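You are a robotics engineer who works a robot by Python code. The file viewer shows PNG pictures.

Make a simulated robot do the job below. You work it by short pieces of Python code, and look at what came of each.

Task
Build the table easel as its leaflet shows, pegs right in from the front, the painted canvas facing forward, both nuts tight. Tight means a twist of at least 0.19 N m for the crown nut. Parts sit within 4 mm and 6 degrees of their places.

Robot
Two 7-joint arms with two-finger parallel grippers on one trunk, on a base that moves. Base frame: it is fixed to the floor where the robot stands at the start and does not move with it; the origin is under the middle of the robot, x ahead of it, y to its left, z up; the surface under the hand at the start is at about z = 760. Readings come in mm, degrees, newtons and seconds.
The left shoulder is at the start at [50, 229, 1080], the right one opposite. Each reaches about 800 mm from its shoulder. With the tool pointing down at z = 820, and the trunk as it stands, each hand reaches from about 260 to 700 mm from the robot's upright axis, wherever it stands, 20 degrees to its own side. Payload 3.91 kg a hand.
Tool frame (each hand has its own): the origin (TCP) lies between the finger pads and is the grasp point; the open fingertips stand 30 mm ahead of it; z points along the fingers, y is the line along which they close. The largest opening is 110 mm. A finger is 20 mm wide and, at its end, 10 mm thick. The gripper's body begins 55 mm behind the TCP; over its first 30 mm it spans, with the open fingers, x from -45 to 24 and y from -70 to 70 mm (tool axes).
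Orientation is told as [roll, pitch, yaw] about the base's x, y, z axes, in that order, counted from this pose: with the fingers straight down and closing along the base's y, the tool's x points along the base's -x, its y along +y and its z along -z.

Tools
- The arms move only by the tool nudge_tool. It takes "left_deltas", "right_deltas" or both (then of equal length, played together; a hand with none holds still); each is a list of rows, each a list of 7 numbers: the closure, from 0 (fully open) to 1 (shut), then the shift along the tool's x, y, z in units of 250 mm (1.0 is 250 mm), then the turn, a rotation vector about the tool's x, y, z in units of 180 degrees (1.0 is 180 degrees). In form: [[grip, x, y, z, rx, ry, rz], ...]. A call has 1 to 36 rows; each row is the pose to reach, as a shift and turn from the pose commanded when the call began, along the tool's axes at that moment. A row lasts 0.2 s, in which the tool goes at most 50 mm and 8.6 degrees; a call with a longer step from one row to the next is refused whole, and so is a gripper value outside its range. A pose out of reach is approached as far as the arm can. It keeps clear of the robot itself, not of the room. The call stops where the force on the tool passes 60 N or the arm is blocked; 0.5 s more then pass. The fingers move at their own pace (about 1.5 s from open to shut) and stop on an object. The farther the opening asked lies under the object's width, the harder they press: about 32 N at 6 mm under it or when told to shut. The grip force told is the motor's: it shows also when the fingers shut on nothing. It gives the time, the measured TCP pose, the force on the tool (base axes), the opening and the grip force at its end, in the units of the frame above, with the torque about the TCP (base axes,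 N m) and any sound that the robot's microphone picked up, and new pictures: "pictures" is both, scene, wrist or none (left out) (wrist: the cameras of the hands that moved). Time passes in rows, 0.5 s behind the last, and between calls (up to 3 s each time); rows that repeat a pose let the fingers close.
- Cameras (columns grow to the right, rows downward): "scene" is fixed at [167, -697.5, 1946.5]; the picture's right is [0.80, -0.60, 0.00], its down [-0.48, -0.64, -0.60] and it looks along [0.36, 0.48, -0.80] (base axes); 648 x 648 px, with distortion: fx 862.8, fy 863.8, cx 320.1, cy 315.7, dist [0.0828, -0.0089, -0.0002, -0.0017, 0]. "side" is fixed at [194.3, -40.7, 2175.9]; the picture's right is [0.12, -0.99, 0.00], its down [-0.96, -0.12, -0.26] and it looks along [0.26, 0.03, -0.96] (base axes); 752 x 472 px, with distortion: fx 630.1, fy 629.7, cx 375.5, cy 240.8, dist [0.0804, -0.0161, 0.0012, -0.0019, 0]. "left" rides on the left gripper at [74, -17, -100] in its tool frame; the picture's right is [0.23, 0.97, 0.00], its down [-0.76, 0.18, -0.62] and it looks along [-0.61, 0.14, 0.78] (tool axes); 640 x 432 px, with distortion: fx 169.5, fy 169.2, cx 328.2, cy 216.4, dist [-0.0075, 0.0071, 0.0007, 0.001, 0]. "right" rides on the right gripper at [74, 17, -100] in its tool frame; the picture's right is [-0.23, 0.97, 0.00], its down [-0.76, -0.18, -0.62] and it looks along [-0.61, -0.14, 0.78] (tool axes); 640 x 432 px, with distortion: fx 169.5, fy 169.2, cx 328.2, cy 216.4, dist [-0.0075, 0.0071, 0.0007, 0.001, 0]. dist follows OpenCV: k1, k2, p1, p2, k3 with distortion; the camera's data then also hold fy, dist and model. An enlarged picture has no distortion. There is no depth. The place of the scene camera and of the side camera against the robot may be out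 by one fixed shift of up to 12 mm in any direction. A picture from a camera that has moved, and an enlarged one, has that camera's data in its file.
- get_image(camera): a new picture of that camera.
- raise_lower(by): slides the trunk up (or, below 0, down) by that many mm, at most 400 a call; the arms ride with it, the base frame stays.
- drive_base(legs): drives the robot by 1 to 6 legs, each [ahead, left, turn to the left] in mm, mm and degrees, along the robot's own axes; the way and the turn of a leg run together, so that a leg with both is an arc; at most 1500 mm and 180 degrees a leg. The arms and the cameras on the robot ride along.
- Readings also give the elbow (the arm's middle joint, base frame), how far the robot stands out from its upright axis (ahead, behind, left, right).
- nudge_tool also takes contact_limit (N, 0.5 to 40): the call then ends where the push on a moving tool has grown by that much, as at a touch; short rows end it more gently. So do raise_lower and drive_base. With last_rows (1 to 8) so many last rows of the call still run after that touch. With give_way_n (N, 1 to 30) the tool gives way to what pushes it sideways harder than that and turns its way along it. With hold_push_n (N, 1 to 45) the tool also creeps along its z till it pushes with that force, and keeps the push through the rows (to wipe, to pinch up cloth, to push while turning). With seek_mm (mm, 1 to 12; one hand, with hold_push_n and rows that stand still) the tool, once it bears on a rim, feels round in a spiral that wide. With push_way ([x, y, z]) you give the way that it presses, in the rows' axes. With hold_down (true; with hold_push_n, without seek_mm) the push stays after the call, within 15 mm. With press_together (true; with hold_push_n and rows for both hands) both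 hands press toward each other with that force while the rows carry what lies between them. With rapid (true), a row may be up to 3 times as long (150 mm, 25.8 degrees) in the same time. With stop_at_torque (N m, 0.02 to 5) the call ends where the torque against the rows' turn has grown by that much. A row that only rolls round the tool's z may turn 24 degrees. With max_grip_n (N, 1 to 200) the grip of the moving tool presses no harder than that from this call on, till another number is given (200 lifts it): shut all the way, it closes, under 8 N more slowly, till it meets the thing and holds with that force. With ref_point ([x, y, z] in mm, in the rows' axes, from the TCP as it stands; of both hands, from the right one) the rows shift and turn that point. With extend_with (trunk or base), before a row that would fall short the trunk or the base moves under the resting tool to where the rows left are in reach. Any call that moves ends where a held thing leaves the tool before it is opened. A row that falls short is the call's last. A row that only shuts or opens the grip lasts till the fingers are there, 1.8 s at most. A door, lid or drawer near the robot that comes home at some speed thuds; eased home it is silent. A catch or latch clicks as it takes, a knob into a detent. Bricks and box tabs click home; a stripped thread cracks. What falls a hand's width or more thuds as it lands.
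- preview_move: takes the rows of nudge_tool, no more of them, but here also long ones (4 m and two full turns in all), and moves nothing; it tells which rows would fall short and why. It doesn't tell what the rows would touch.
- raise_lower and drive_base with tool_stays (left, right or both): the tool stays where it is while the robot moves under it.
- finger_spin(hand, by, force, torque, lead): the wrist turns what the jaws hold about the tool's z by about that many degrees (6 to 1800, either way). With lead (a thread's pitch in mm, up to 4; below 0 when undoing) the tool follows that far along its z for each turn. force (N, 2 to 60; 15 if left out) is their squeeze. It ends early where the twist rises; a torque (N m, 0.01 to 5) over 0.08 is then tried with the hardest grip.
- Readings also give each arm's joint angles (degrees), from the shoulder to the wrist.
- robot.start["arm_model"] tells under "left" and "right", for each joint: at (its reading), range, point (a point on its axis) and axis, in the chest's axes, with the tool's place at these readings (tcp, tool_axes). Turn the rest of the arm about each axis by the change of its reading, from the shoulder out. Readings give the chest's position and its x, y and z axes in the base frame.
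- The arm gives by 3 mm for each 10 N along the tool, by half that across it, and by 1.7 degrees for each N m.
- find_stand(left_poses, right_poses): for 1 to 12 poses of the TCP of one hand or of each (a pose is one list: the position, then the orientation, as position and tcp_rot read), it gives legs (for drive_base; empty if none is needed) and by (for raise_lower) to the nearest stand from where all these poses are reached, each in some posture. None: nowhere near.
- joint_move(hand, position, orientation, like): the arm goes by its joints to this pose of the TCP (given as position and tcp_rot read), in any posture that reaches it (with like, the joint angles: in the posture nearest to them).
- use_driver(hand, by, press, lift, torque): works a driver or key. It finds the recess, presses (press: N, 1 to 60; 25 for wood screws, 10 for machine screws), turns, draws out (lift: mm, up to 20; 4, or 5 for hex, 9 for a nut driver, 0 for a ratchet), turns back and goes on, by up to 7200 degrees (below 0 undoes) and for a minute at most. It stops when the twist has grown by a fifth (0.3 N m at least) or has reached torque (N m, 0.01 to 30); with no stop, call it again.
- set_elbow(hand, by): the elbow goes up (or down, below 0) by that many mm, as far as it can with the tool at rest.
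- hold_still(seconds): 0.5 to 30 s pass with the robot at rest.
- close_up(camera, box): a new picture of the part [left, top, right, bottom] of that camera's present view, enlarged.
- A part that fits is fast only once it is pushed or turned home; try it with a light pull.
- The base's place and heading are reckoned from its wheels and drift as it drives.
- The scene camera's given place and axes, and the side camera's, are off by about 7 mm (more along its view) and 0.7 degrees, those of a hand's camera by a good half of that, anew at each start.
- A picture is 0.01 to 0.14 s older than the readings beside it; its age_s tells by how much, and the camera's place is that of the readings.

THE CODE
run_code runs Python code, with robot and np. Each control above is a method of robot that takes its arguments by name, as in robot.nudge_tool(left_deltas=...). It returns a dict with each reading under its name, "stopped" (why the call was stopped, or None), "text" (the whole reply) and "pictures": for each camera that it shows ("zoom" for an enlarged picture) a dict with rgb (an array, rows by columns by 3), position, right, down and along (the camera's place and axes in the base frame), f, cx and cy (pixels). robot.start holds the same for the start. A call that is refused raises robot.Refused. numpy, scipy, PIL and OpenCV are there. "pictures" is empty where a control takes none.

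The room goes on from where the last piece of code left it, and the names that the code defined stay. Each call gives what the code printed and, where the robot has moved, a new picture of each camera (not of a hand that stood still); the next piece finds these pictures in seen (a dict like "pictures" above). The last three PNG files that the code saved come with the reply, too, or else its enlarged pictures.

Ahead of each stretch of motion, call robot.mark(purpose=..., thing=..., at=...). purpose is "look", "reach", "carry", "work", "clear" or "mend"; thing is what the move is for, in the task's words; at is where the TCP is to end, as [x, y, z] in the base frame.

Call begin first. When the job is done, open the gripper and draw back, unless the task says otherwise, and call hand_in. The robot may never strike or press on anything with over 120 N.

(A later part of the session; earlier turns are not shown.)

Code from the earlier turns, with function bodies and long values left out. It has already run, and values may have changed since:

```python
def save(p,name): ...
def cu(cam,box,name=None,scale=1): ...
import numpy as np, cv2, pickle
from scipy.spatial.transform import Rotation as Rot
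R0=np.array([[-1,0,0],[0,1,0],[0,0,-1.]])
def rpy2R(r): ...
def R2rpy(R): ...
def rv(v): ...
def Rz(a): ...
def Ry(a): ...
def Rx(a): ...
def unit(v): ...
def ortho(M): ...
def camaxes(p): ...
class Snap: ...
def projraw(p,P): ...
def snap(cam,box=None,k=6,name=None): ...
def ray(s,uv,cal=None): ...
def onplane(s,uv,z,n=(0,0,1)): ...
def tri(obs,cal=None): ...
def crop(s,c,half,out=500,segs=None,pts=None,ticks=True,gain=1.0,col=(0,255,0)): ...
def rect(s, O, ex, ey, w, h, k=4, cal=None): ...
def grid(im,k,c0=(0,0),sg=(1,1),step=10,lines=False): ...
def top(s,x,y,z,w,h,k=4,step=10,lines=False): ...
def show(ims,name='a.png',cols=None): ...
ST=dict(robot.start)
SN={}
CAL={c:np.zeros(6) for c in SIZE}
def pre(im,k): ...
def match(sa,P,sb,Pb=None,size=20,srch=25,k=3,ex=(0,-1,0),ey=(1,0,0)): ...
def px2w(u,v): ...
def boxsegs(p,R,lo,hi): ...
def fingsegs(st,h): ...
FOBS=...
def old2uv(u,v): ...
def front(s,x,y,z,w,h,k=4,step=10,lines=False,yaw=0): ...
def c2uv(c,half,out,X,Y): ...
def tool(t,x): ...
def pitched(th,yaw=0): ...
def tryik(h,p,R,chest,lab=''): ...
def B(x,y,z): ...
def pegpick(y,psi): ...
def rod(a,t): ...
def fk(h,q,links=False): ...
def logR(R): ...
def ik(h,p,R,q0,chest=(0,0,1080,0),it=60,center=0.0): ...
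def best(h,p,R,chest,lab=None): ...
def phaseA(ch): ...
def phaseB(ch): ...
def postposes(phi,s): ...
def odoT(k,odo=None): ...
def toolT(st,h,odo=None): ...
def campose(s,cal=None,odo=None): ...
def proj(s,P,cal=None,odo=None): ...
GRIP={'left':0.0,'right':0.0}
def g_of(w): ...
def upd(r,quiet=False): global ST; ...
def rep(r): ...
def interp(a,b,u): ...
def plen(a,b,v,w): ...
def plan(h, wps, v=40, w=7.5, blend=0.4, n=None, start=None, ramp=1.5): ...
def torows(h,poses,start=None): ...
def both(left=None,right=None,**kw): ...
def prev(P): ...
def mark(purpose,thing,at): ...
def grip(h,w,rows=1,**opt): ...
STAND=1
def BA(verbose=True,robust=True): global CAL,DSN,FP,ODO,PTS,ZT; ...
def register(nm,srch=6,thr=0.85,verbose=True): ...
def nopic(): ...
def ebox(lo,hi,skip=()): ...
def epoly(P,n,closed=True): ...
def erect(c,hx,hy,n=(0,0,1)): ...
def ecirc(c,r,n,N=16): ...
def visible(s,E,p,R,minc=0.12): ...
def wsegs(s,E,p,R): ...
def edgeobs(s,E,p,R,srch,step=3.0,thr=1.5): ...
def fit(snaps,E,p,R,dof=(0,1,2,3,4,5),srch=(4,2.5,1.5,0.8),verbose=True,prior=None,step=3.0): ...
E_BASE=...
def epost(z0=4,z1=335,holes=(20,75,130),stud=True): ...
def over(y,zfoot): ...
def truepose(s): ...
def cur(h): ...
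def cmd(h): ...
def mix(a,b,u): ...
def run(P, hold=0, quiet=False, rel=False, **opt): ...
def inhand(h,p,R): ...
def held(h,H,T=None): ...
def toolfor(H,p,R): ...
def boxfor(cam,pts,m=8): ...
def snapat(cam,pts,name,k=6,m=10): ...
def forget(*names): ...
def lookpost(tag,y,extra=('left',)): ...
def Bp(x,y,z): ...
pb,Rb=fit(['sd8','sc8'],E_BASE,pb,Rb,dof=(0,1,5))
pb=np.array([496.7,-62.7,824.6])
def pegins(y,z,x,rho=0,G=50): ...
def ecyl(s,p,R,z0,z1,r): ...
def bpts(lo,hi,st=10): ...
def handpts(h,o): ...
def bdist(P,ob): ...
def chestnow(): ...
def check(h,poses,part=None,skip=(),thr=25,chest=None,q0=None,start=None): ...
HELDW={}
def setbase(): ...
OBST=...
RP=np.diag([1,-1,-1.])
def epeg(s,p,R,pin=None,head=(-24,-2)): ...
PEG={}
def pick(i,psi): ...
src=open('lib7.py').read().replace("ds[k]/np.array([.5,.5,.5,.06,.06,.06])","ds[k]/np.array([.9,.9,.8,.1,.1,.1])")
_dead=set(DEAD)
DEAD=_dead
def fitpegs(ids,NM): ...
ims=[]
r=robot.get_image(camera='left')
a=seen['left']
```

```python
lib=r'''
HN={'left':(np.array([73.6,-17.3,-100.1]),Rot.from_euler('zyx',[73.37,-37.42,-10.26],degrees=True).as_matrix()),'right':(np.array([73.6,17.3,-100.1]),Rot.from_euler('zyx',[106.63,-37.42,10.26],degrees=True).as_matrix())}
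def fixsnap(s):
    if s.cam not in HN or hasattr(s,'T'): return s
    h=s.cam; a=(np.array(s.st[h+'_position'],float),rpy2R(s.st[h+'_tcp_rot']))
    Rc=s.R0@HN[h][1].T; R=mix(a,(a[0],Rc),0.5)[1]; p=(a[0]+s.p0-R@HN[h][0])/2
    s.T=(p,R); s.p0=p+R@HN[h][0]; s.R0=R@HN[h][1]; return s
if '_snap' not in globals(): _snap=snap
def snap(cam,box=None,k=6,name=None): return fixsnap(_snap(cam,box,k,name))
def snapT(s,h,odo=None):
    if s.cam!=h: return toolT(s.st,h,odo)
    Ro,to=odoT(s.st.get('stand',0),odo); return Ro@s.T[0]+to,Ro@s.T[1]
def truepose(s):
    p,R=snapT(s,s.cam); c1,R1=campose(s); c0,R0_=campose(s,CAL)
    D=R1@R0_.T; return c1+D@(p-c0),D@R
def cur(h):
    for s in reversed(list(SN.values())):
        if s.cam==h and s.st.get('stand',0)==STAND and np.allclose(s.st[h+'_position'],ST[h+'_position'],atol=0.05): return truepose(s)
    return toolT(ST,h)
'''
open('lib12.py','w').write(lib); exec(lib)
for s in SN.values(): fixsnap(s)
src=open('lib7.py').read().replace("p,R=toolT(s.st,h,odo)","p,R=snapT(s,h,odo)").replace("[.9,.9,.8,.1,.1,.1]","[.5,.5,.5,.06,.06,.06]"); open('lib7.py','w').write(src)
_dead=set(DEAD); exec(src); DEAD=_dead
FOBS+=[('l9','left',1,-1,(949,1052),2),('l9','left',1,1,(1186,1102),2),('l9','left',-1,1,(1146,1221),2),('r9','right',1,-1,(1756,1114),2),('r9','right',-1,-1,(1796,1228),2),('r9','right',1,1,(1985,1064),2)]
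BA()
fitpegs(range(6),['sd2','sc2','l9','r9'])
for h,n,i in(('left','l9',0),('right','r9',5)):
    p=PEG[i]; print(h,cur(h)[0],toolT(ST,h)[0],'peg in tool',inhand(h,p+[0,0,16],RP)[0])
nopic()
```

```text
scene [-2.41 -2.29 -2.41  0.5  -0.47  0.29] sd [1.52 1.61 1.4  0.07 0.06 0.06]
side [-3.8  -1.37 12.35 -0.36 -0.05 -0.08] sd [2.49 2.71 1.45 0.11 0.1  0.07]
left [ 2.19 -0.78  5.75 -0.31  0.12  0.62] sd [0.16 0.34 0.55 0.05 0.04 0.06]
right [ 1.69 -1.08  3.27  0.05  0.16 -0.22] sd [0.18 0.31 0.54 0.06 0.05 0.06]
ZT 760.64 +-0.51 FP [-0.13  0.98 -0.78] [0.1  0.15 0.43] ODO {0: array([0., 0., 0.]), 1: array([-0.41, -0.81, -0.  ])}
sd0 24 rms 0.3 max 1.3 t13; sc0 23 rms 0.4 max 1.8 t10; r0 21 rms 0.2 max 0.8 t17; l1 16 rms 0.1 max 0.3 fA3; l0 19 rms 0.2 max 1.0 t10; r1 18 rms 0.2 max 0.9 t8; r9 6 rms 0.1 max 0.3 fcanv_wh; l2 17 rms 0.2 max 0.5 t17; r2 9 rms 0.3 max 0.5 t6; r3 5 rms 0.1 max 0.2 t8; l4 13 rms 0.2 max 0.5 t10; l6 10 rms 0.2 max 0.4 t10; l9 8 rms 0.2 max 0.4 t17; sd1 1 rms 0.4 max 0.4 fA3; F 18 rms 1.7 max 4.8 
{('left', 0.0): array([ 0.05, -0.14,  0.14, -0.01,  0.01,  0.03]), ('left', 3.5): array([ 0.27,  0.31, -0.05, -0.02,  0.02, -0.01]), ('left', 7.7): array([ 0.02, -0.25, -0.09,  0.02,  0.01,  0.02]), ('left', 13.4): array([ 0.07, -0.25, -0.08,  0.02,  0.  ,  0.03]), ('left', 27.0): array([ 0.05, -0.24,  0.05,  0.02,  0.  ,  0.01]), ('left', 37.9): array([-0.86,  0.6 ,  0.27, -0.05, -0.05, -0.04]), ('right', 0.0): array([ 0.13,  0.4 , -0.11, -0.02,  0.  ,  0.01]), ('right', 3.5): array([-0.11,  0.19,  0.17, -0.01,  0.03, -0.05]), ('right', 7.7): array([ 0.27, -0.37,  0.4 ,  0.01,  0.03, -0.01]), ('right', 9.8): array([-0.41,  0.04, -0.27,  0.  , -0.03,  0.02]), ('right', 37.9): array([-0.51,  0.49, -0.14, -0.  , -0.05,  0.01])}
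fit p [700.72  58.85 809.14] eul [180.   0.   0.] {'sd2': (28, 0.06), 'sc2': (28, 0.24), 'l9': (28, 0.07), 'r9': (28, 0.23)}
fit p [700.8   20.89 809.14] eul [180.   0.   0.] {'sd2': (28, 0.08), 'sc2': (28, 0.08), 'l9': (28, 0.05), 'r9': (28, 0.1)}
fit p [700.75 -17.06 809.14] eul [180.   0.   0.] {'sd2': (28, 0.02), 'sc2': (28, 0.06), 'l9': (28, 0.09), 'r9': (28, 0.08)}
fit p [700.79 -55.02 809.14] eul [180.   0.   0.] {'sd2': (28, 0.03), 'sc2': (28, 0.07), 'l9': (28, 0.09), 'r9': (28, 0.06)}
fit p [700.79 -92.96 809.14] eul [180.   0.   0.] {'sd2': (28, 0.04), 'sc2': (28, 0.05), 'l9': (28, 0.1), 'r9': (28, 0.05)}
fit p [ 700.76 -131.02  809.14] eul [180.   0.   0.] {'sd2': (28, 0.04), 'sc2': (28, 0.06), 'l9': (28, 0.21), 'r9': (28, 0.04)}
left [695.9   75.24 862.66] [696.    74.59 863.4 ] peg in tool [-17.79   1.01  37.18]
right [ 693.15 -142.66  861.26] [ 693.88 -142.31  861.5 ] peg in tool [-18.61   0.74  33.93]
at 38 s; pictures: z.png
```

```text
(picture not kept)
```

```python
pl,Rl=pick(0,-70); pr,Rr=pick(5,60)
mark('reach','peg',pl)
r=run(both(left=[(pl,Rl,26)],right=[(pr,Rr,26)],v=12),rel=True)
r=upd(robot.nudge_tool(left_deltas=[[1,0,0,0,0,0,0]],right_deltas=[[1,0,0,0,0,0,0]])); GRIP.update(left=1.0,right=1.0)
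HG={'left':inhand('left',PEG[0],RP),'right':inhand('right',PEG[5],RP)}; print(HG)
assert 11<ST['left_opening']<15 and 11<ST['right_opening']<15
mark('carry','peg',cur('left')[0]+[0,0,65])
r=run(both(left=[(cur('left')[0]+[0,0,65],)],right=[(cur('right')[0]+[0,0,65],)],v=15),rel=True)
del OBST['peg0'],OBST['peg5']; HELDW.update(left=14,right=14)
snap('left',[220,60,440,260],6,'l10'); snap('right',[220,60,440,260],6,'r10')
snapat('scene',[[700,70,900],[700,-140,790]],'sc10',m=15); snapat('side',[[700,70,900],[700,-140,790]],'sd10',m=15)
def pegsegs(n,p,R,L=48): return wsegs(SN[n],epeg(SN[n],p,R,(0,L),(-26,0))+ecirc((0,0,-26),7,(0,0,-1))+ecirc((0,0,L),3,(0,0,-1)),p,R)
ims=[]
for h,ns in(('left',('l10','r10','sc10')),('right',('r10','l10','sc10'))):
    p,R=held(h,HG[h])
    for n in ns: ims.append(crop(SN[n],p+R[:,2]*12,48,400,pegsegs(n,p,R),gain=1.5))
show(ims,'a.png',3)
```

```text
t 39.3 stopped: None
 l p [695.9  73.3 840. ] rpy [  0.2  50.1 110.1] F [0.3, -0.2, -1.0] T [0.01, -0.03, 0.02] open 26.1 g 0.2 q [84, 29, -78, 43, -56, 67, -66] el [352, 260, 952]
 r p [ 693.4 -144.6  838.7] rpy [   0.2   50.2 -120. ] F [-0.1, 0.9, -0.4] T [0.0, 0.03, -0.03] open 26.4 g 0.1 q [87, 22, -89, 58, -65, 45, -36] el [364, -426, 966]
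 chest [20.5, -100.2, 980.2] {"left joints allow a turn about the tool's z of": [110.0, -250.0], "right joints allow a turn about the tool's z of": [250.0, -140.0]}
 left rows 4 miss [0.4 0.  1.7] rot [-0.1  0.1 -0.1]
 right rows 4 miss [ 0.3 -0.3  0.4] rot [ 0.1 -0.2 -0.2]
t 40.1 stopped: None
 l p [695.9  73.4 840. ] rpy [  0.2  50.1 110.1] F [0.4, -0.4, 0.5] T [0.02, -0.01, -0.01] open 12.4 g 32.2 q [84, 29, -78, 43, -56, 67, -66] el [352, 260, 952]
 r p [ 693.4 -144.5  838.7] rpy [   0.2   50.2 -120. ] F [-0.9, 0.0, -0.6] T [0.01, 0.01, -0.07] open 12.8 g 32.1 q [87, 22, -89, 58, -65, 45, -36] el [364, -426, 966]
 chest [20.4, -100.2, 980.2] {'left_mean force': [0.25, 0.2, -0.04], 'right_mean force': [0.04, -0.27, 0.25], "left joints allow a turn about the tool's z of": [110.0, -250.0], "right joints allow a turn about the tool's z of": [250.0, -140.0]}
{'left': (array([-13.85,   0.35,  31.54]), array([[ 0.22,  0.6 , -0.77],
       [-0.94,  0.34, -0.  ],
       [ 0.26,  0.72,  0.64]])), 'right': (array([-12.87,  -0.46,  30.73]), array([[ 0.32, -0.55, -0.77],
       [ 0.86,  0.5 , -0.  ],
       [ 0.39, -0.66,  0.64]]))}
t 41.8 stopped: None
 l p [695.4  73.5 904.2] rpy [  0.2  50.1 110.1] F [0.4, -0.1, 0.7] T [0.0, -0.01, -0.01] open 12.4 g 31.7 q [90, 28, -78, 42, -56, 71, -61] el [351, 256, 986]
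 r p [ 693.4 -144.9  904.5] rpy [   0.1   50.2 -120. ] F [-0.7, -0.4, 0.0] T [-0.01, -0.02, 0.02] open 12.8 g 32.0 q [95, 22, -91, 57, -61, 49, -34] el [363, -425, 1004]
 chest [20.0, -100.1, 980.2] {"left joints allow a turn about the tool's z of": [110.0, -240.0], "right joints allow a turn about the tool's z of": [240.0, -140.0]}
 left rows 6 miss [-0.5  0.1 -0.8] rot [0. 0. 0.]
 right rows 6 miss [-0.  -0.4  0.8] rot [0.  0.1 0.1]
at 42 s; pictures: scene, right, left, side, a.png
```

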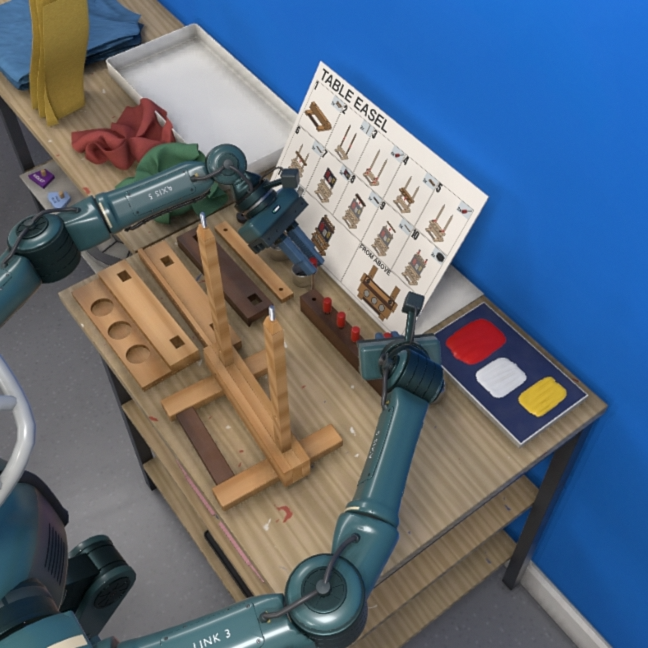

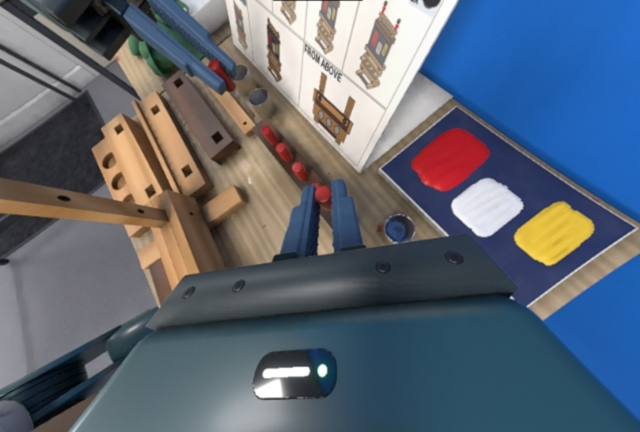

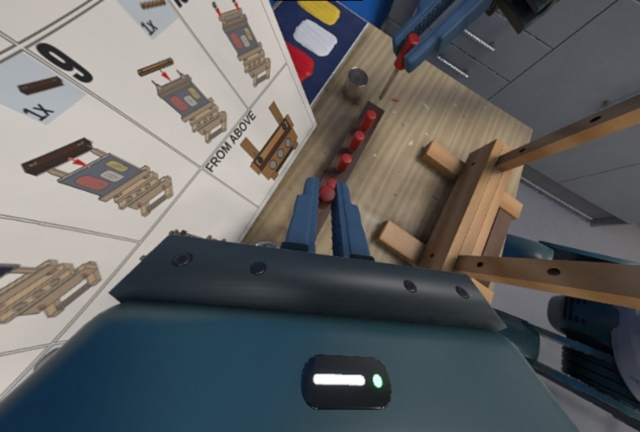

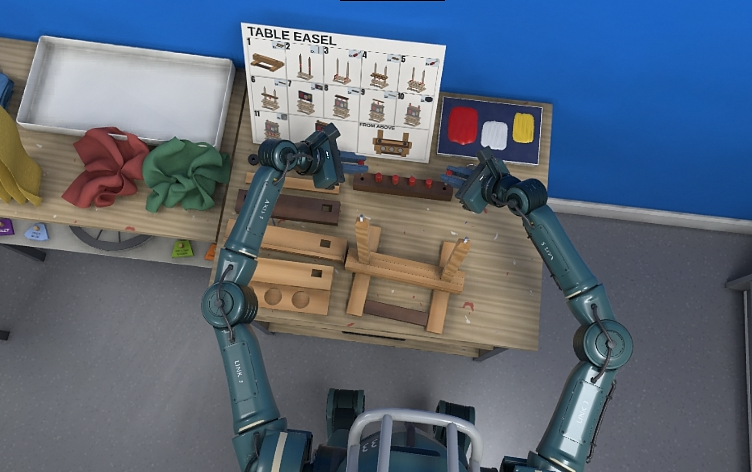

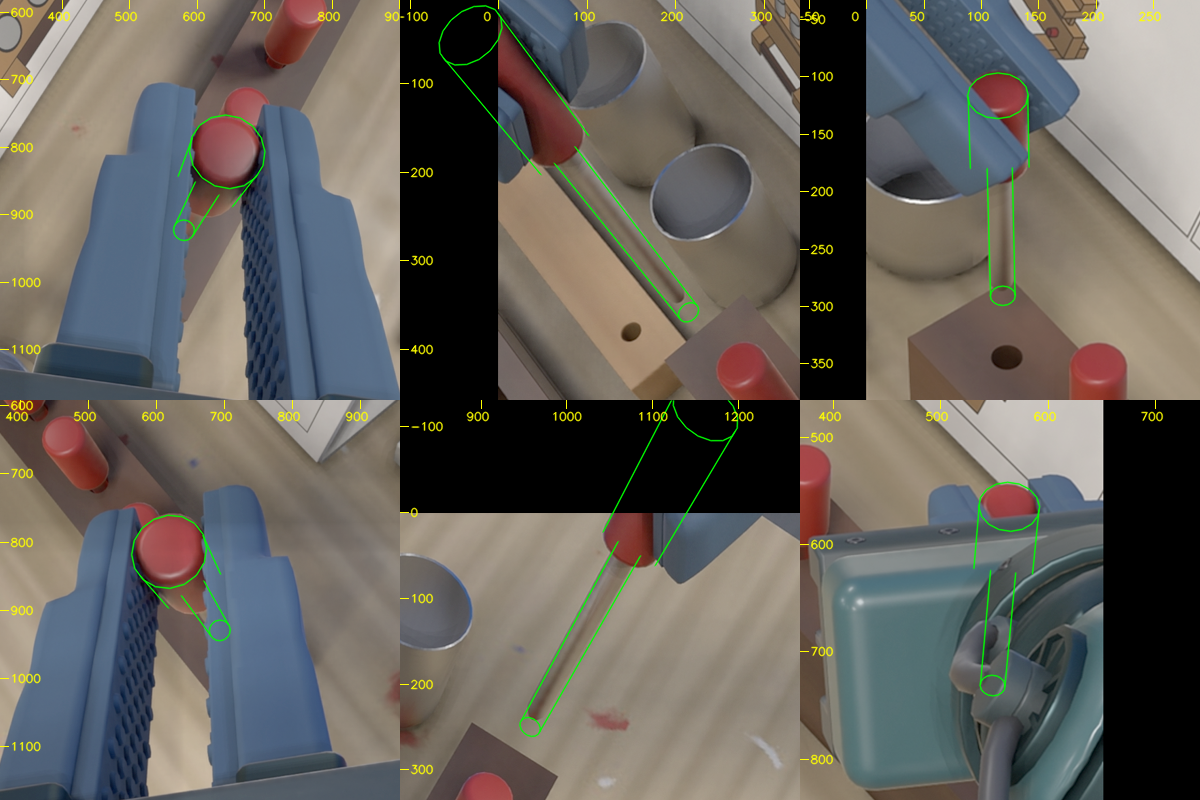

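```python
snap('left',[220,0,520,260],6,'l10'); snap('right',[120,0,440,260],6,'r10')
for n in('l10','r10'): register(n,verbose=False)
BA(False); print({k:v for k,v in DSN.items() if k[1]==ST['t']})
def epeg2(s,p,R,own=False):
    c=R.T@(campose(s)[0]-p)
    if own:
        E=[e for e in ecirc((0,0,-24.8),7,(0,0,-1),24) if (e[0][:2]+e[1][:2])@c[:2]<0]
        return E
    return ecyl(s,p,R,-24,-2,7)+ecyl(s,p,R,3,42,3)
def fitpeg(h,p,R,NM,prior=(1.5,1.5,1.5,2,2,2),srch=(1.5,1,.6,.5)):
    for sr in srch:
        E={n:epeg2(SN[n],p,R,SN[n].cam==h) for n in NM}
        p,R=fit(NM,E,p,R,srch=(sr,),step=1.2,prior=prior,verbose=sr==srch[-1])
    return p,R
ims=[]
for h,NM in(('left',['l10','r10','sc10','sd10']),('right',['r10','l10','sd10'])):
    p,R=fitpeg(h,*held(h,HG[h]),NM); H=inhand(h,p,R); print(h,'shoulder',H[0],'axis',np.round(H[1][:,2]*1000)/10,'was',HG[h][0],np.round(HG[h][1][:,2]*1000)/10)
    HG[h+'2']=H
    for n in NM[:3] if h=='right' else NM[:3]: ims.append(crop(SN[n],p+R[:,2]*(10 if SN[n].cam!=h else -15),40 if SN[n].cam!=h else 18,400,wsegs(SN[n],epeg2(SN[n],p,R,SN[n].cam==h),p,R),pts=[p,p+46*R[:,2]],gain=1.5))
show(ims,'a.png',3)
```

```text
{('left', 41.8): array([-0.07,  0.15,  0.5 , -0.05, -0.02, -0.01]), ('right', 41.8): array([-0.02,  0.21,  0.36, -0.04,  0.02,  0.01])}
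fit p [700.47  59.48 874.  ] eul [179.87   0.74   0.02] {'l10': (12, 0.31), 'r10': (97, 0.11), 'sc10': (90, 0.08), 'sd10': (34, 0.23)}
left shoulder [-13.13  -0.35  30.45] axis [-76.8   1.1  64.1] was [-13.85   0.35  31.54] [-76.7  -0.2  64.1]
fit p [ 700.7  -130.81  875.34] eul [179.65  -0.17  27.67] {'r10': (11, 0.18), 'l10': (89, 0.06), 'sd10': (52, 0.1)}
right shoulder [-11.78  -0.24  30.74] axis [-76.9   0.7  63.9] was [-12.87  -0.46  30.73] [-76.8  -0.2  64. ]
at 42 s; pictures: a.png
```

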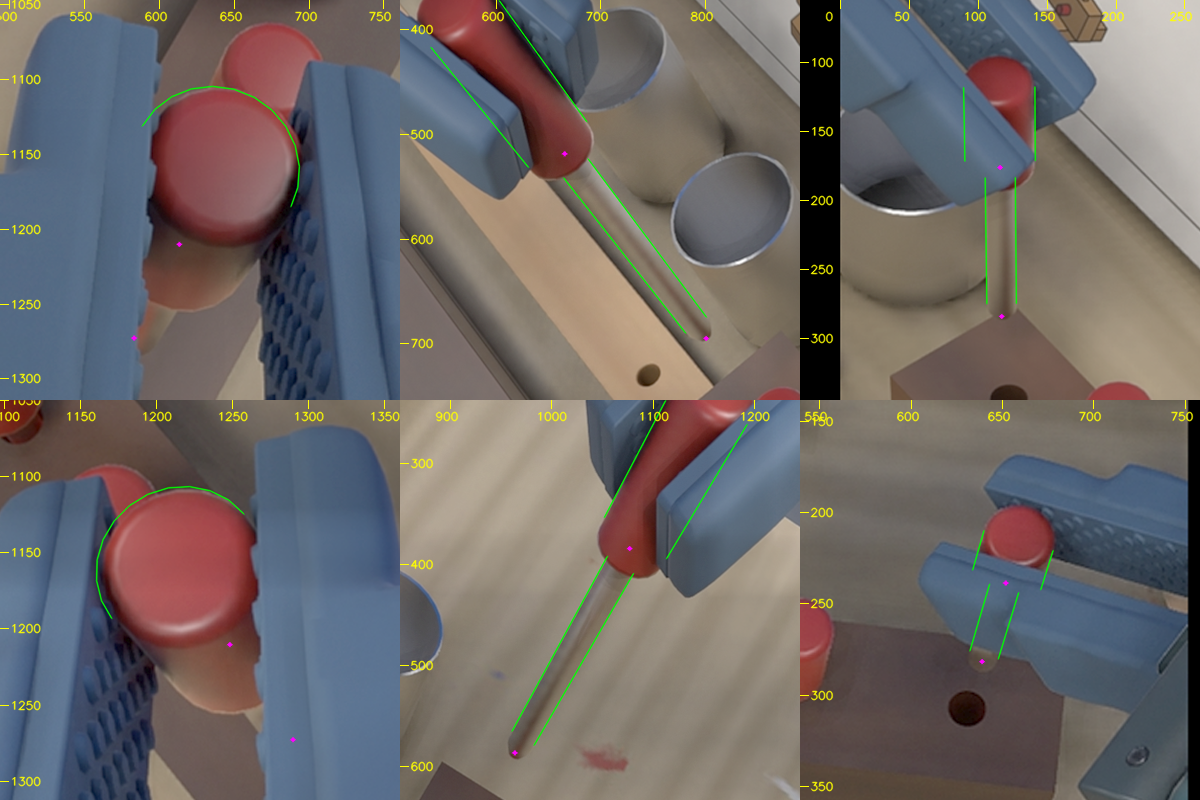

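```python
lib=r'''
def align(a,b):
    a=unit(a); b=unit(b); c=np.cross(a,b); s=np.linalg.norm(c)
    return np.eye(3) if s<1e-9 else rod(c/s,np.arctan2(s,a@b))
def pegtool(H,tip,axis,Rnom):
    R=align(Rnom@H[1][:,2],axis)@Rnom
    return np.array(tip)-R@(H[0]+46*H[1][:,2]),R
def pegpts(H): return H[0]+np.array([[a,b,z] for z in np.arange(-26,47,6) for a,b in((3,0),(-3,0),(0,3),(0,-3))])@H[1].T
def slerp(Ra,Rb_,u): return Rot.from_rotvec(logR(Rb_@Ra.T)*u).as_matrix()@Ra
'''
open('lib13.py','w').write(lib); exec(lib)
snapat('scene',[B(-30,130,780),B(30,-130,825),B(-30,-130,780),B(30,130,825),B(0,90,1160),B(0,-90,1160)],'sc10b'); snapat('side',[B(-30,130,780),B(30,-130,825),B(-30,-130,780),B(30,130,825),B(0,90,1160),B(0,-90,1160)],'sd10b')
pb,Rb=fit(['sd10b','sc10b','l10','r10'],E_BASE,pb,Rb,dof=(0,1,2,5)); setbase()
HL=HG['left2']; HR=HG['right2']
p0,R0_=cur('left')
pe,Re=pegtool(HL,Bp(-28,-90,-24),Rb[:,0],Rb@pitched(40))
W=[([600,150,925],slerp(R0_,Re,0.15)),([430,130,915],slerp(R0_,Re,0.55)),([365,-30,880],slerp(R0_,Re,0.9)),(pe+[-15,0,22],Re),(pe,Re,None,15)]
P={'left':plan('left',W)}; check('left',P['left'],pegpts(HL),thr=35); print(pe)
nopic()
```

```text
fit p [496.91 -62.96 825.73] eul [ 0.    0.   -5.15] {'sd10b': (291, 0.16), 'sc10b': (288, 0.15), 'l10': (170, 0.27), 'r10': (99, 0.21)}
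left 23 rows; ik margin 4 err 0.1 q [ 109.    4. -106.  123. -119.   85.  -61.] el [ 366.  130. 1074.] {'fing/footR': (5, 22), 'part/beam': (6, 22), 'part/footR': (17, 22), 'fing/table': (26, 22), 'part/postR': (28, 21), 'part/rack': (29, 0), 'part/peg1': (33, 0)}
[ 385.72 -142.63  816.7 ]
at 42 s; pictures: z.png
```

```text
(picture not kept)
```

```python
mark('carry','peg',pe)
r=run(P)
def lookpeg(h,H,y,z,x,tag,other=True):
    global pb,Rb
    o='right' if h=='left' else 'left'
    pts=[B(-90,y,790),B(-30,130,780),B(30,-130,825),B(-30,-130,780),B(30,130,825),B(0,90,950),B(0,-90,950)]
    snapat('scene',pts,'sc'+tag); snapat('side',pts,'sd'+tag); snap(h,[60,60,600,260],6,h[0]+tag)
    pb,Rb=fit(['sd'+tag,'sc'+tag],E_BASE,pb,Rb,dof=(0,1,5)); setbase()
    p,R=held(h,H); tip=Rb.T@(p+46*R[:,2]-pb); print('pred tip-hole',tip-[x,y,z],'axis',np.round(Rb.T@R[:,2]*100,1))
    ims=[crop(SN[n],Bp(x-12,y,z),35,420,wsegs(SN[n],epeg2(SN[n],p,R,SN[n].cam==h),p,R)+wsegs(SN[n],ecirc((x,y,z),3.4,(-1,0,0)),pb,Rb),pts=[p+46*R[:,2]],gain=1.5) for n in('sc'+tag,'sd'+tag,h[0]+tag)]
    return ims
ims=lookpeg('left',HL,-90,-24,-22,'11'); show(ims,'a.png')
show(crop(SN['l11'],(1600,600),1600,900,wsegs(SN['l11'],E_BASE,pb,Rb),gain=1.5)[250:650],'b.png')
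```

```text
t 46.6 stopped: None
 l p [ 384.8 -143.2  815.6] rpy [  0.4 -39.9  -6. ] F [-0.6, -0.5, -0.4] T [-0.03, 0.03, -0.01] open 12.4 g 31.6 q [101, 6, -102, 123, -123, 91, -65] el [378, 138, 1039]
 r p [ 693.5 -144.8  904. ] rpy [   0.2   50.2 -120. ] F [0.5, -0.1, -0.4] T [0.0, -0.02, -0.03] open 12.8 g 31.9 q [95, 22, -91, 57, -61, 49, -34] el [363, -425, 1004]
 chest [19.9, -100.5, 981.0] {"left joints allow a turn about the tool's z of": [120.0, -260.0]}
 left rows 23 miss [-0.9 -0.5 -1.1] rot [ 0.3 -0.1  0. ]
fit p [496.93 -62.92 825.73] eul [ 0.    0.   -5.19] {'sd11': (291, 0.2), 'sc11': (289, 0.16)}
pred tip-hole [-6.69 -0.65 -2.27] axis [100.    0.1  -0.1]
at 47 s; pictures: scene, left, side, a.png, b.png
```

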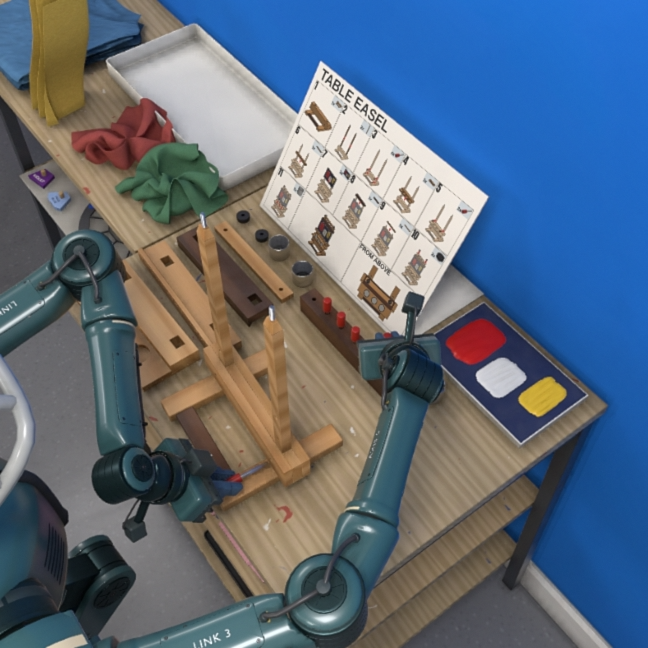

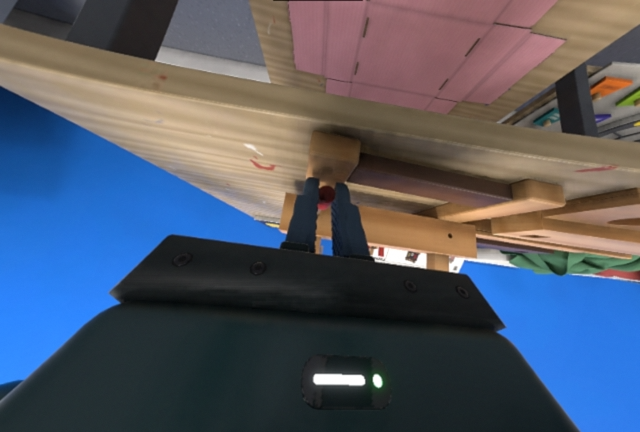

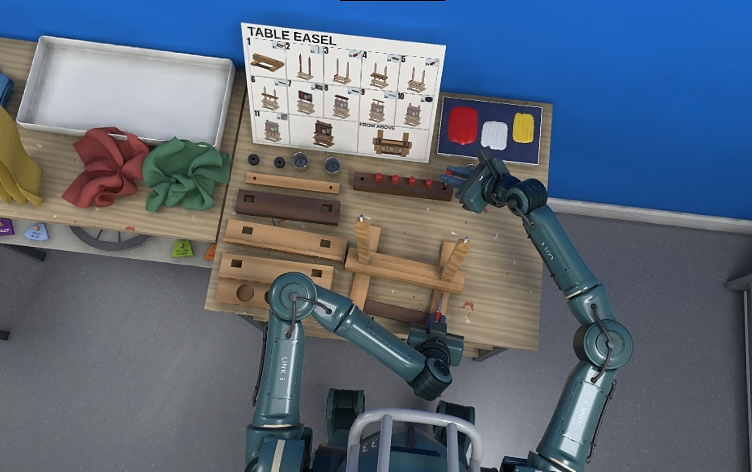

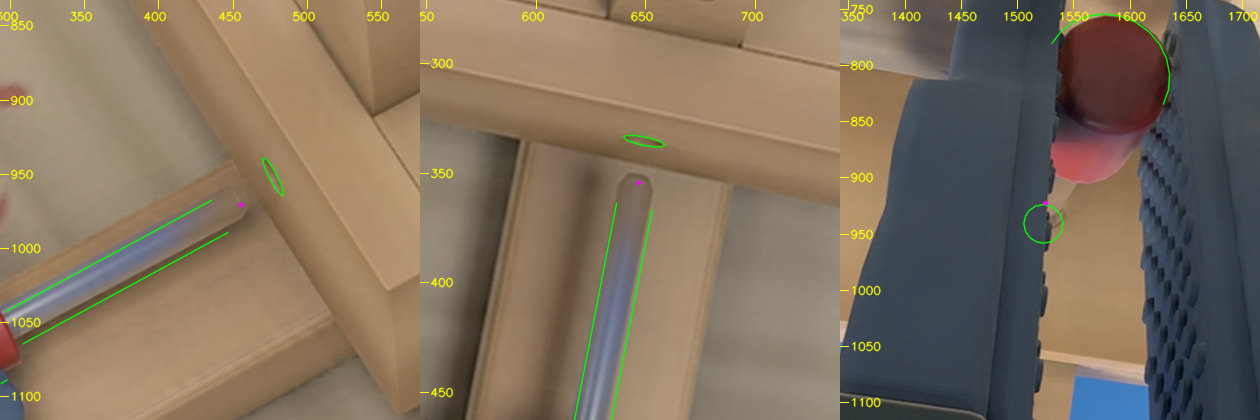

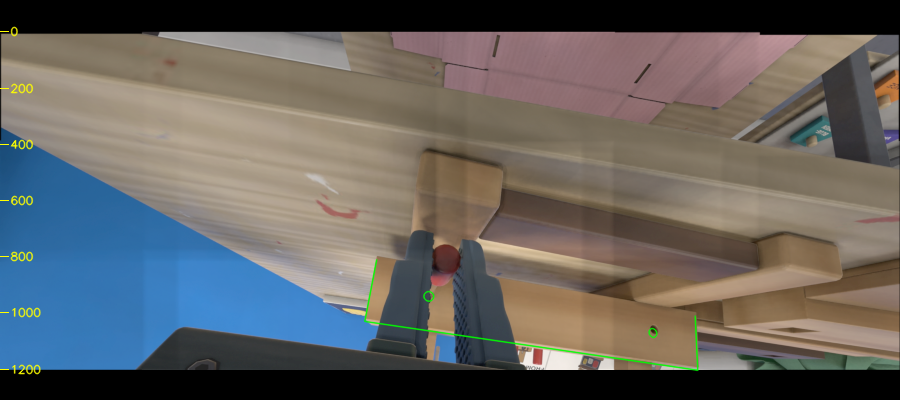

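```python
E_FACE=[e for e in ebox((-22,-130,-44),(22,130,0)) if e[2][0]<0 or e[3][0]<0]+ecirc((-22,90,-24),3.4,(-1,0,0))+ecirc((-22,-90,-24),3.4,(-1,0,0))
def pegoff(h,H,y,z,x,tag,Eown,fixed=('sc','sd')):
    p,R=held(h,H); n=h[0]+tag
    pq,Rq=fit([n],Eown,pb,Rb,dof=(0,1,2,3),srch=(3,2,1,.6),prior=[1,3,3,.2,.2,.2])
    o1=Rq.T@(p+46*R[:,2]-pq)-[x,y,z]; print('own camera: tip-hole',o1)
    p2,R2=fitpeg(h,p,R,[f+tag for f in fixed],prior=(2,2,2,.5,.5,.5),srch=(2,1.2,.7,.5))
    o2=Rb.T@(p2+46*R2[:,2]-pb)-[x,y,z]; print('fixed cameras: tip-hole',o2,'axis',np.round(Rb.T@R2[:,2]*100,1))
    ims=[crop(SN[f+tag],Bp(x-12,y,z),25,400,wsegs(SN[f+tag],epeg2(SN[f+tag],p2,R2),p2,R2)+wsegs(SN[f+tag],ecirc((x,y,z),3.4,(-1,0,0)),pb,Rb),pts=[p2+46*R2[:,2]],gain=1.5) for f in fixed]
    ims.append(crop(SN[n],Bp(x,y,z),14,400,wsegs(SN[n],Eown,pq,Rq)+wsegs(SN[n],ecirc((0,0,43.5),3,(0,0,-1)),p,R),gain=1.5))
    show(ims,'a.png'); return o1,o2
o1,o2=pegoff('left',HL,-90,-24,-22,'11',E_FACE)
```

```text
fit p [495.5  -63.01 823.34] eul [-0.11 -0.01 -5.19] {'l11': (182, 0.19)}
own camera: tip-hole [-5.28 -0.38 -0.05]
fit p [ 414.36 -146.05  801.52] eul [-91.56  20.11 -95.48] {'sc11': (86, 0.06), 'sd11': (93, 0.27)}
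fixed cameras: tip-hole [-6.72 -0.06 -1.38] axis [100.    0.4  -2.6]
at 47 s; pictures: a.png
```

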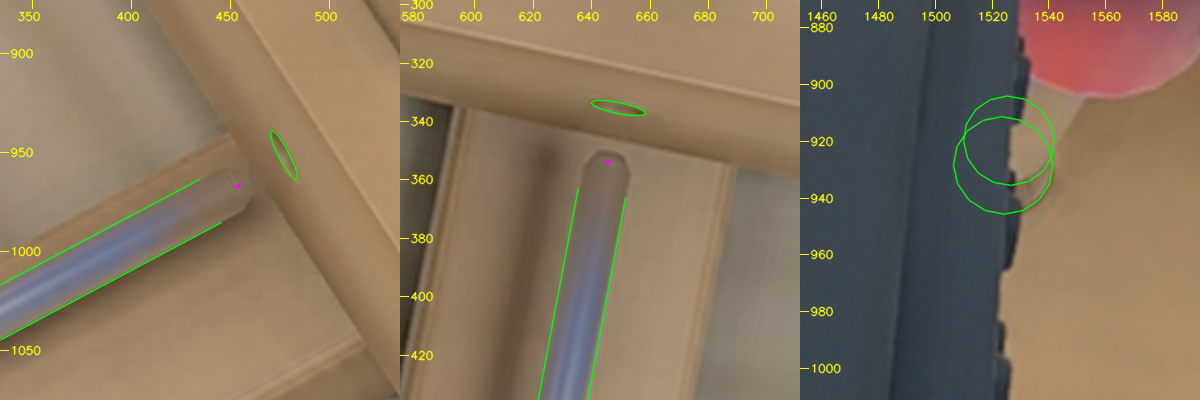

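```python
def basenow(tag,verbose=True):
    global pb,Rb
    pts=[B(-30,130,780),B(30,-130,825),B(-30,-130,780),B(30,130,825),B(-80,-90,800),B(-80,90,800),B(40,-90,930),B(40,90,930)]
    snapat('scene',pts,'sc'+tag); snapat('side',pts,'sd'+tag)
    p,R=fit(['sd'+tag,'sc'+tag],E_BASE,pb,Rb,dof=(0,1,5),verbose=False,srch=(6,4,2.5,1.5,.8))
    mv=[(Rb.T@(p+R@[0,y,0]-Bp(0,y,0)))[:2].round(1).tolist() for y in(90,-90)]; print('base moved at L,R',mv,p.round(1),R2rpy(R@R0)[2].round(2))
    pb,Rb=p,R; setbase(); return mv
pb[2]=825.0
p0,R0_=cur('left'); ax=Rb[:,0]
mark('work','peg',p0+ax*52)
r=run({'left':plan('left',[(p0+Rb@[3,0.3,0.3],R0_,None,3),(p0+Rb@[24,0.3,0.3],R0_,None,4)],ramp=0.5,blend=0.1)},rel=True,contact_limit=4)
mv=basenow('12'); print('moved',Rb.T@(cur('left')[0]-p0))
show([crop(SN[n],Bp(-30,-90,-24),40,400,gain=1.5) for n in('sc12','sd12')],'a.png')
```

```text
t 48.4 stopped: None
 l p [ 409.8 -144.   816.3] rpy [  0.2 -39.5  -6. ] F [-1.1, -0.6, -3.9] T [-0.02, 0.2, -0.04] open 12.2 g 32.3 q [101, 7, -102, 120, -123, 88, -69] el [374, 147, 1035]
 r p [ 693.5 -144.9  904.1] rpy [   0.1   50.2 -120. ] F [0.0, 0.4, -0.2] T [0.0, -0.02, -0.01] open 12.8 g 32.2 q [95, 22, -91, 57, -61, 49, -34] el [363, -425, 1004]
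 chest [19.9, -100.6, 981.0] {"left joints allow a turn about the tool's z of": [120.0, -270.0]}
 left rows 7 miss [1.  1.1 1.5] rot [-0.1  0.3 -0.1]
base moved at L,R [[0.2, 0.5], [0.3, 0.5]] [497.2 -62.5 825. ] -5.16
moved [24.89  1.51  1.82]
at 48 s; pictures: scene, left, side, a.png
```

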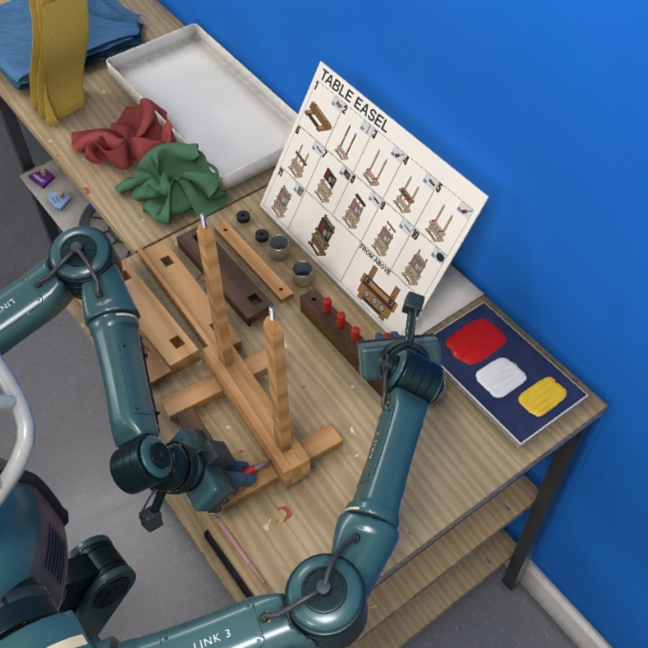

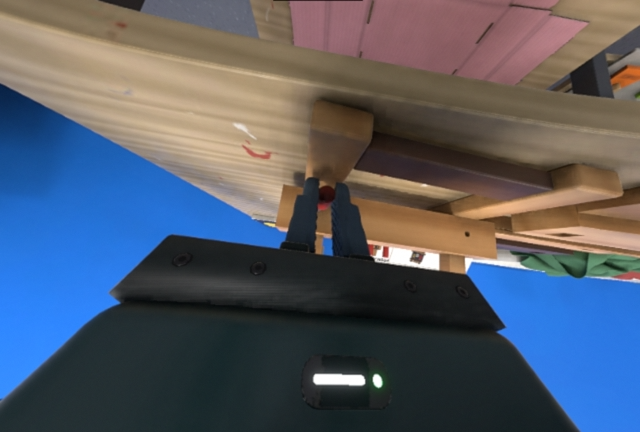

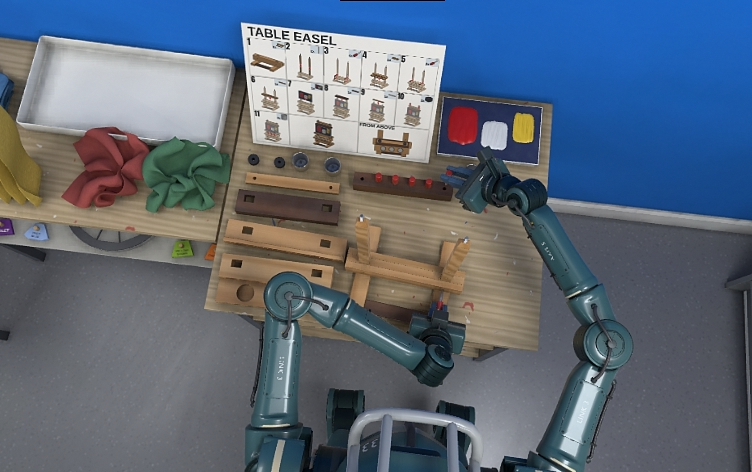

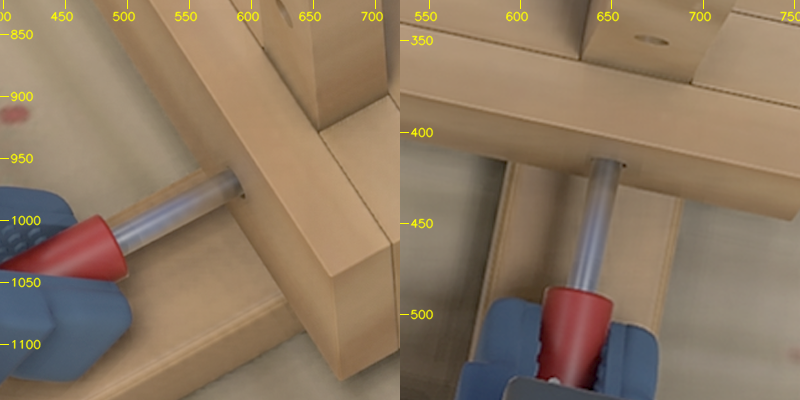

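```python
p0,R0_=cur('left')
p,R=held('left',HL); gap=-22-(Rb.T@(p-pb))[0]; print('gap',gap)
mark('work','peg',p0+ax*gap)
r=run({'left':plan('left',[(p0+Rb@[4,-0.3,-0.9],R0_,None,4),(p0+Rb@[gap+1.2,-0.5,-1.0],R0_,None,4)],ramp=0.5,blend=0.1)},rel=True,contact_limit=8)
mv=basenow('13'); print('moved',Rb.T@(cur('left')[0]-p0))
snap('right',[100,120,300,260],6,'r13')
show([crop(SN[n],Bp(-25,-90,-24),30,400,gain=1.5) for n in('sc13','sd13')]+[crop(SN['r13'],Bp(22,-90,-24),30,400,gain=1.5)],'a.png')
```

```text
gap 28.148697602403516
t 50.4 stopped: None
 l p [ 438.6 -147.1  815.7] rpy [  0.3 -39.8  -6.1] F [-3.3, 0.3, 0.2] T [-0.01, 0.03, 0.02] open 12.2 g 32.9 q [101, 8, -103, 115, -124, 85, -74] el [377, 151, 1036]
 r p [ 693.2 -144.9  904.2] rpy [   0.2   50.2 -120. ] F [-0.3, -0.4, 0.1] T [0.0, 0.0, 0.01] open 12.8 g 31.7 q [95, 22, -91, 57, -61, 49, -34] el [363, -425, 1004]
 chest [19.6, -100.6, 981.0] {"left joints allow a turn about the tool's z of": [110.0, -280.0]}
 left rows 8 miss [-0.4  0.   0.4] rot [ 0.  -0.3 -0. ]
base moved at L,R [[0.3, -0.0], [1.0, -0.0]] [497.8 -62.6 825. ] -4.92
moved [28.96 -0.62 -0.6 ]
at 50 s; pictures: scene, left, side, a.png
```

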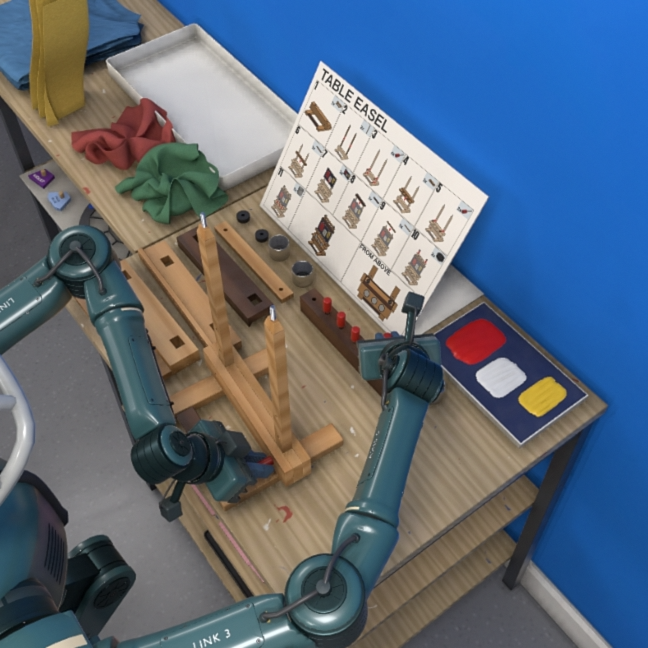

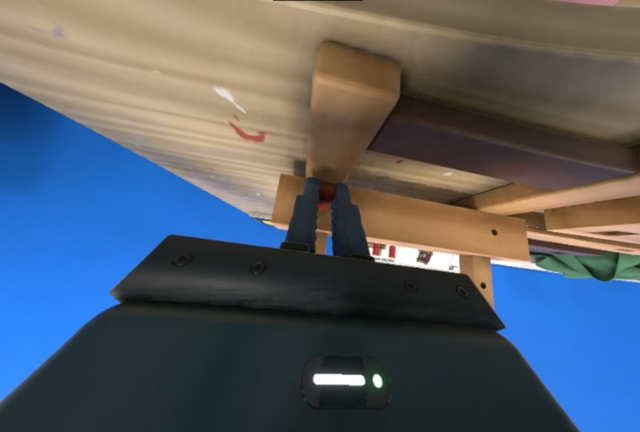

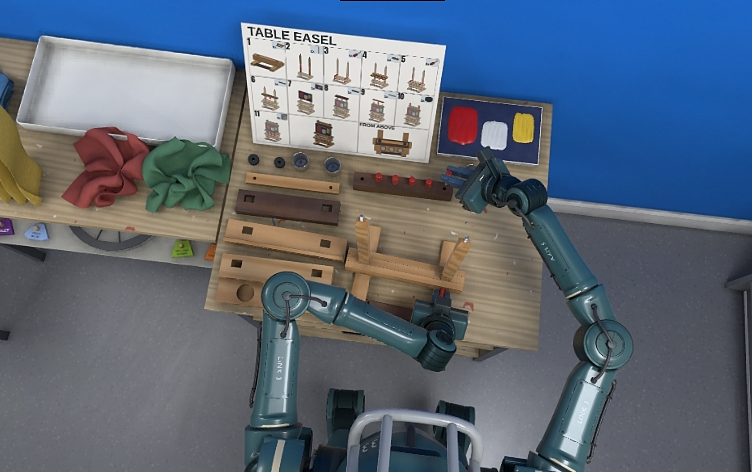

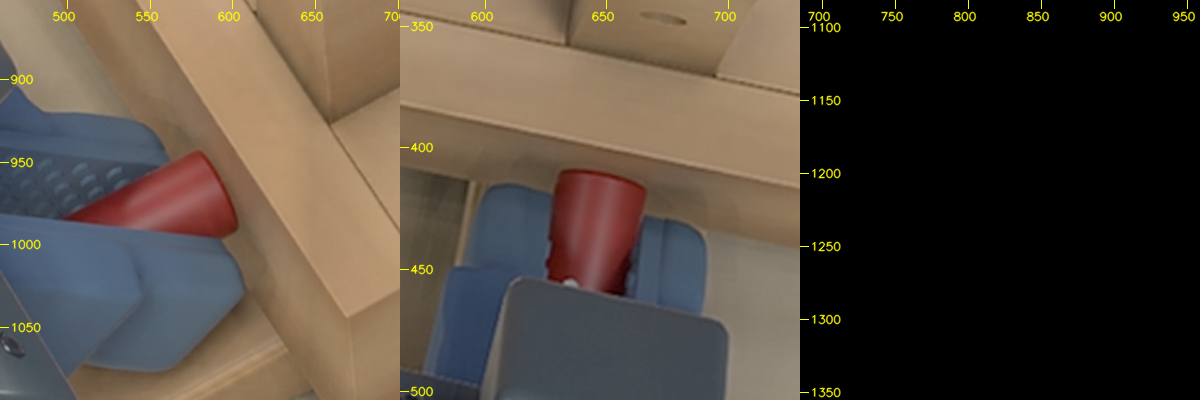

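```python
def armpts(h,poses):
    q=np.array(ST[h+'_joint angles'],float); ch=chestnow(); out=[]
    for T in poses:
        q,e,m,J=ik(h,T[0],T[1],q,ch,12,0.05); H=np.vstack(list(handpts(h,110*(1-T[2])).values()))[::3]
        A=np.vstack([np.linspace(J[3],J[5],10),np.linspace(J[1],J[3],6)])
        out.append((np.vstack([T[0]+H@T[1].T,A]),np.r_[np.zeros(len(H)),np.full(len(A),58)]))
    return out
from scipy.spatial.distance import cdist
def armgap(P):
    N=max(len(p) for p in P.values())
    Q={h:P.get(h) or [cur(h)+(GRIP[h],)]*N for h in('left','right')}
    a,b=armpts('left',Q['left']),armpts('right',Q['right'])
    d=[(cdist(x[0],y[0])-x[1][:,None]-y[1][None]).min() for x,y in zip(a,b)]; print('arm gap',round(min(d)),'at',int(np.argmin(d)))
def addpeg(name,x,y,z): OBST[name]=(pb,Rb,(x-26,y-7,z-7),(x+46 if x>-20 else x,y+7,z+7))
addpeg('pRlo',-22,-90,-24)
HELDW['left']=0; GRIP['left']=g_of(28)
def back_left(i,psi=-70):
    p0,R0_=cur('left'); pl,Rl=pick(i,psi)
    return [(p0+[-22,0,50],R0_,28),([375,-10,890],slerp(R0_,Rl,0.12)),([430,135,915],slerp(R0_,Rl,0.45)),([600,150,915],slerp(R0_,Rl,0.85)),(pl+[0,0,48],Rl),(pl+[0,0,24],Rl,28,15)]
def out_right(H,x,y,z,rho):
    p0,R0_=cur('right'); pe,Re=pegtool(H,Bp(x-6,y,z),Rb[:,0],Rb@Rx(rho)@pitched(40))
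    W=[([610,-275,925],slerp(R0_,Re,0.15)),([440,-290,915],slerp(R0_,Re,0.55)),([360,-130,890],slerp(R0_,Re,0.9)),(pe+[-15,0,22],Re),(pe,Re,None,15)]
    if y<0: del W[2]
    return W,pe
WL=back_left(1); WR,pe=out_right(HR,-22,90,-24,3)
P=both(left=WL,right=WR)
check('left',P['left'],thr=30); check('right',P['right'],pegpts(HR),thr=30); armgap(P); prev(P)
GRIP['left']=1.0
nopic()
```

```text
left 25 rows; ik margin 5 err 0.0 q [ 89.  27. -87.  45. -50.  63. -62.] el [355. 249. 977.] {'fing/beam': (4, 0), 'fing/peg1': (5, 24), 'fing/pRlo': (7, 0), 'fing/footR': (10, 0), 'fing/peg2': (19, 24), 'fing/postR': (26, 0)}
right 25 rows; ik margin 9 err 0.0 q [  99.  -13.  -99.   99. -119.   94.  -61.] el [ 364. -243. 1025.] {'fing/footL': (5, 24), 'part/beam': (6, 24), 'part/footL': (18, 24), 'fing/table': (26, 24), 'part/postL': (29, 24)}
arm gap 47 at 22
{'left': 25, 'right': 25} every row is in reach
at 50 s; pictures: scene, side, z.png
```

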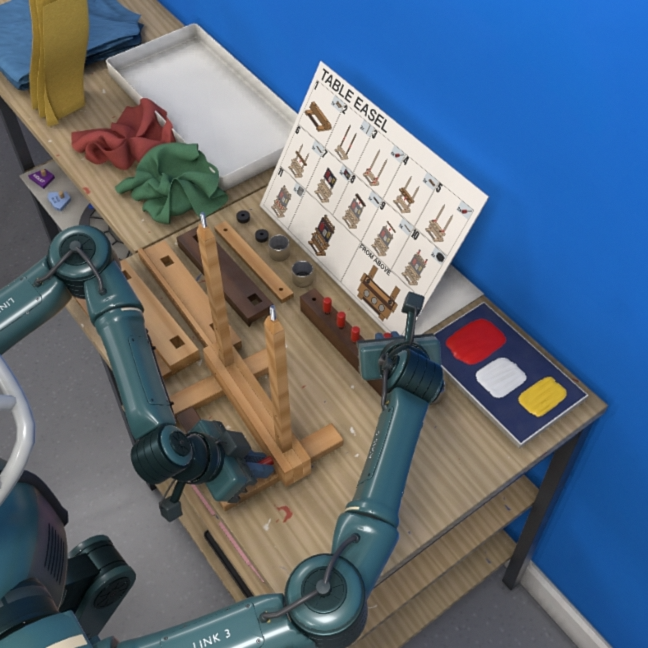

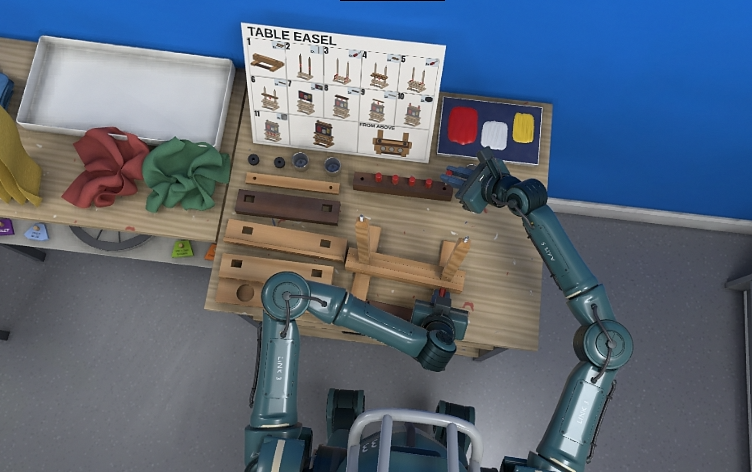

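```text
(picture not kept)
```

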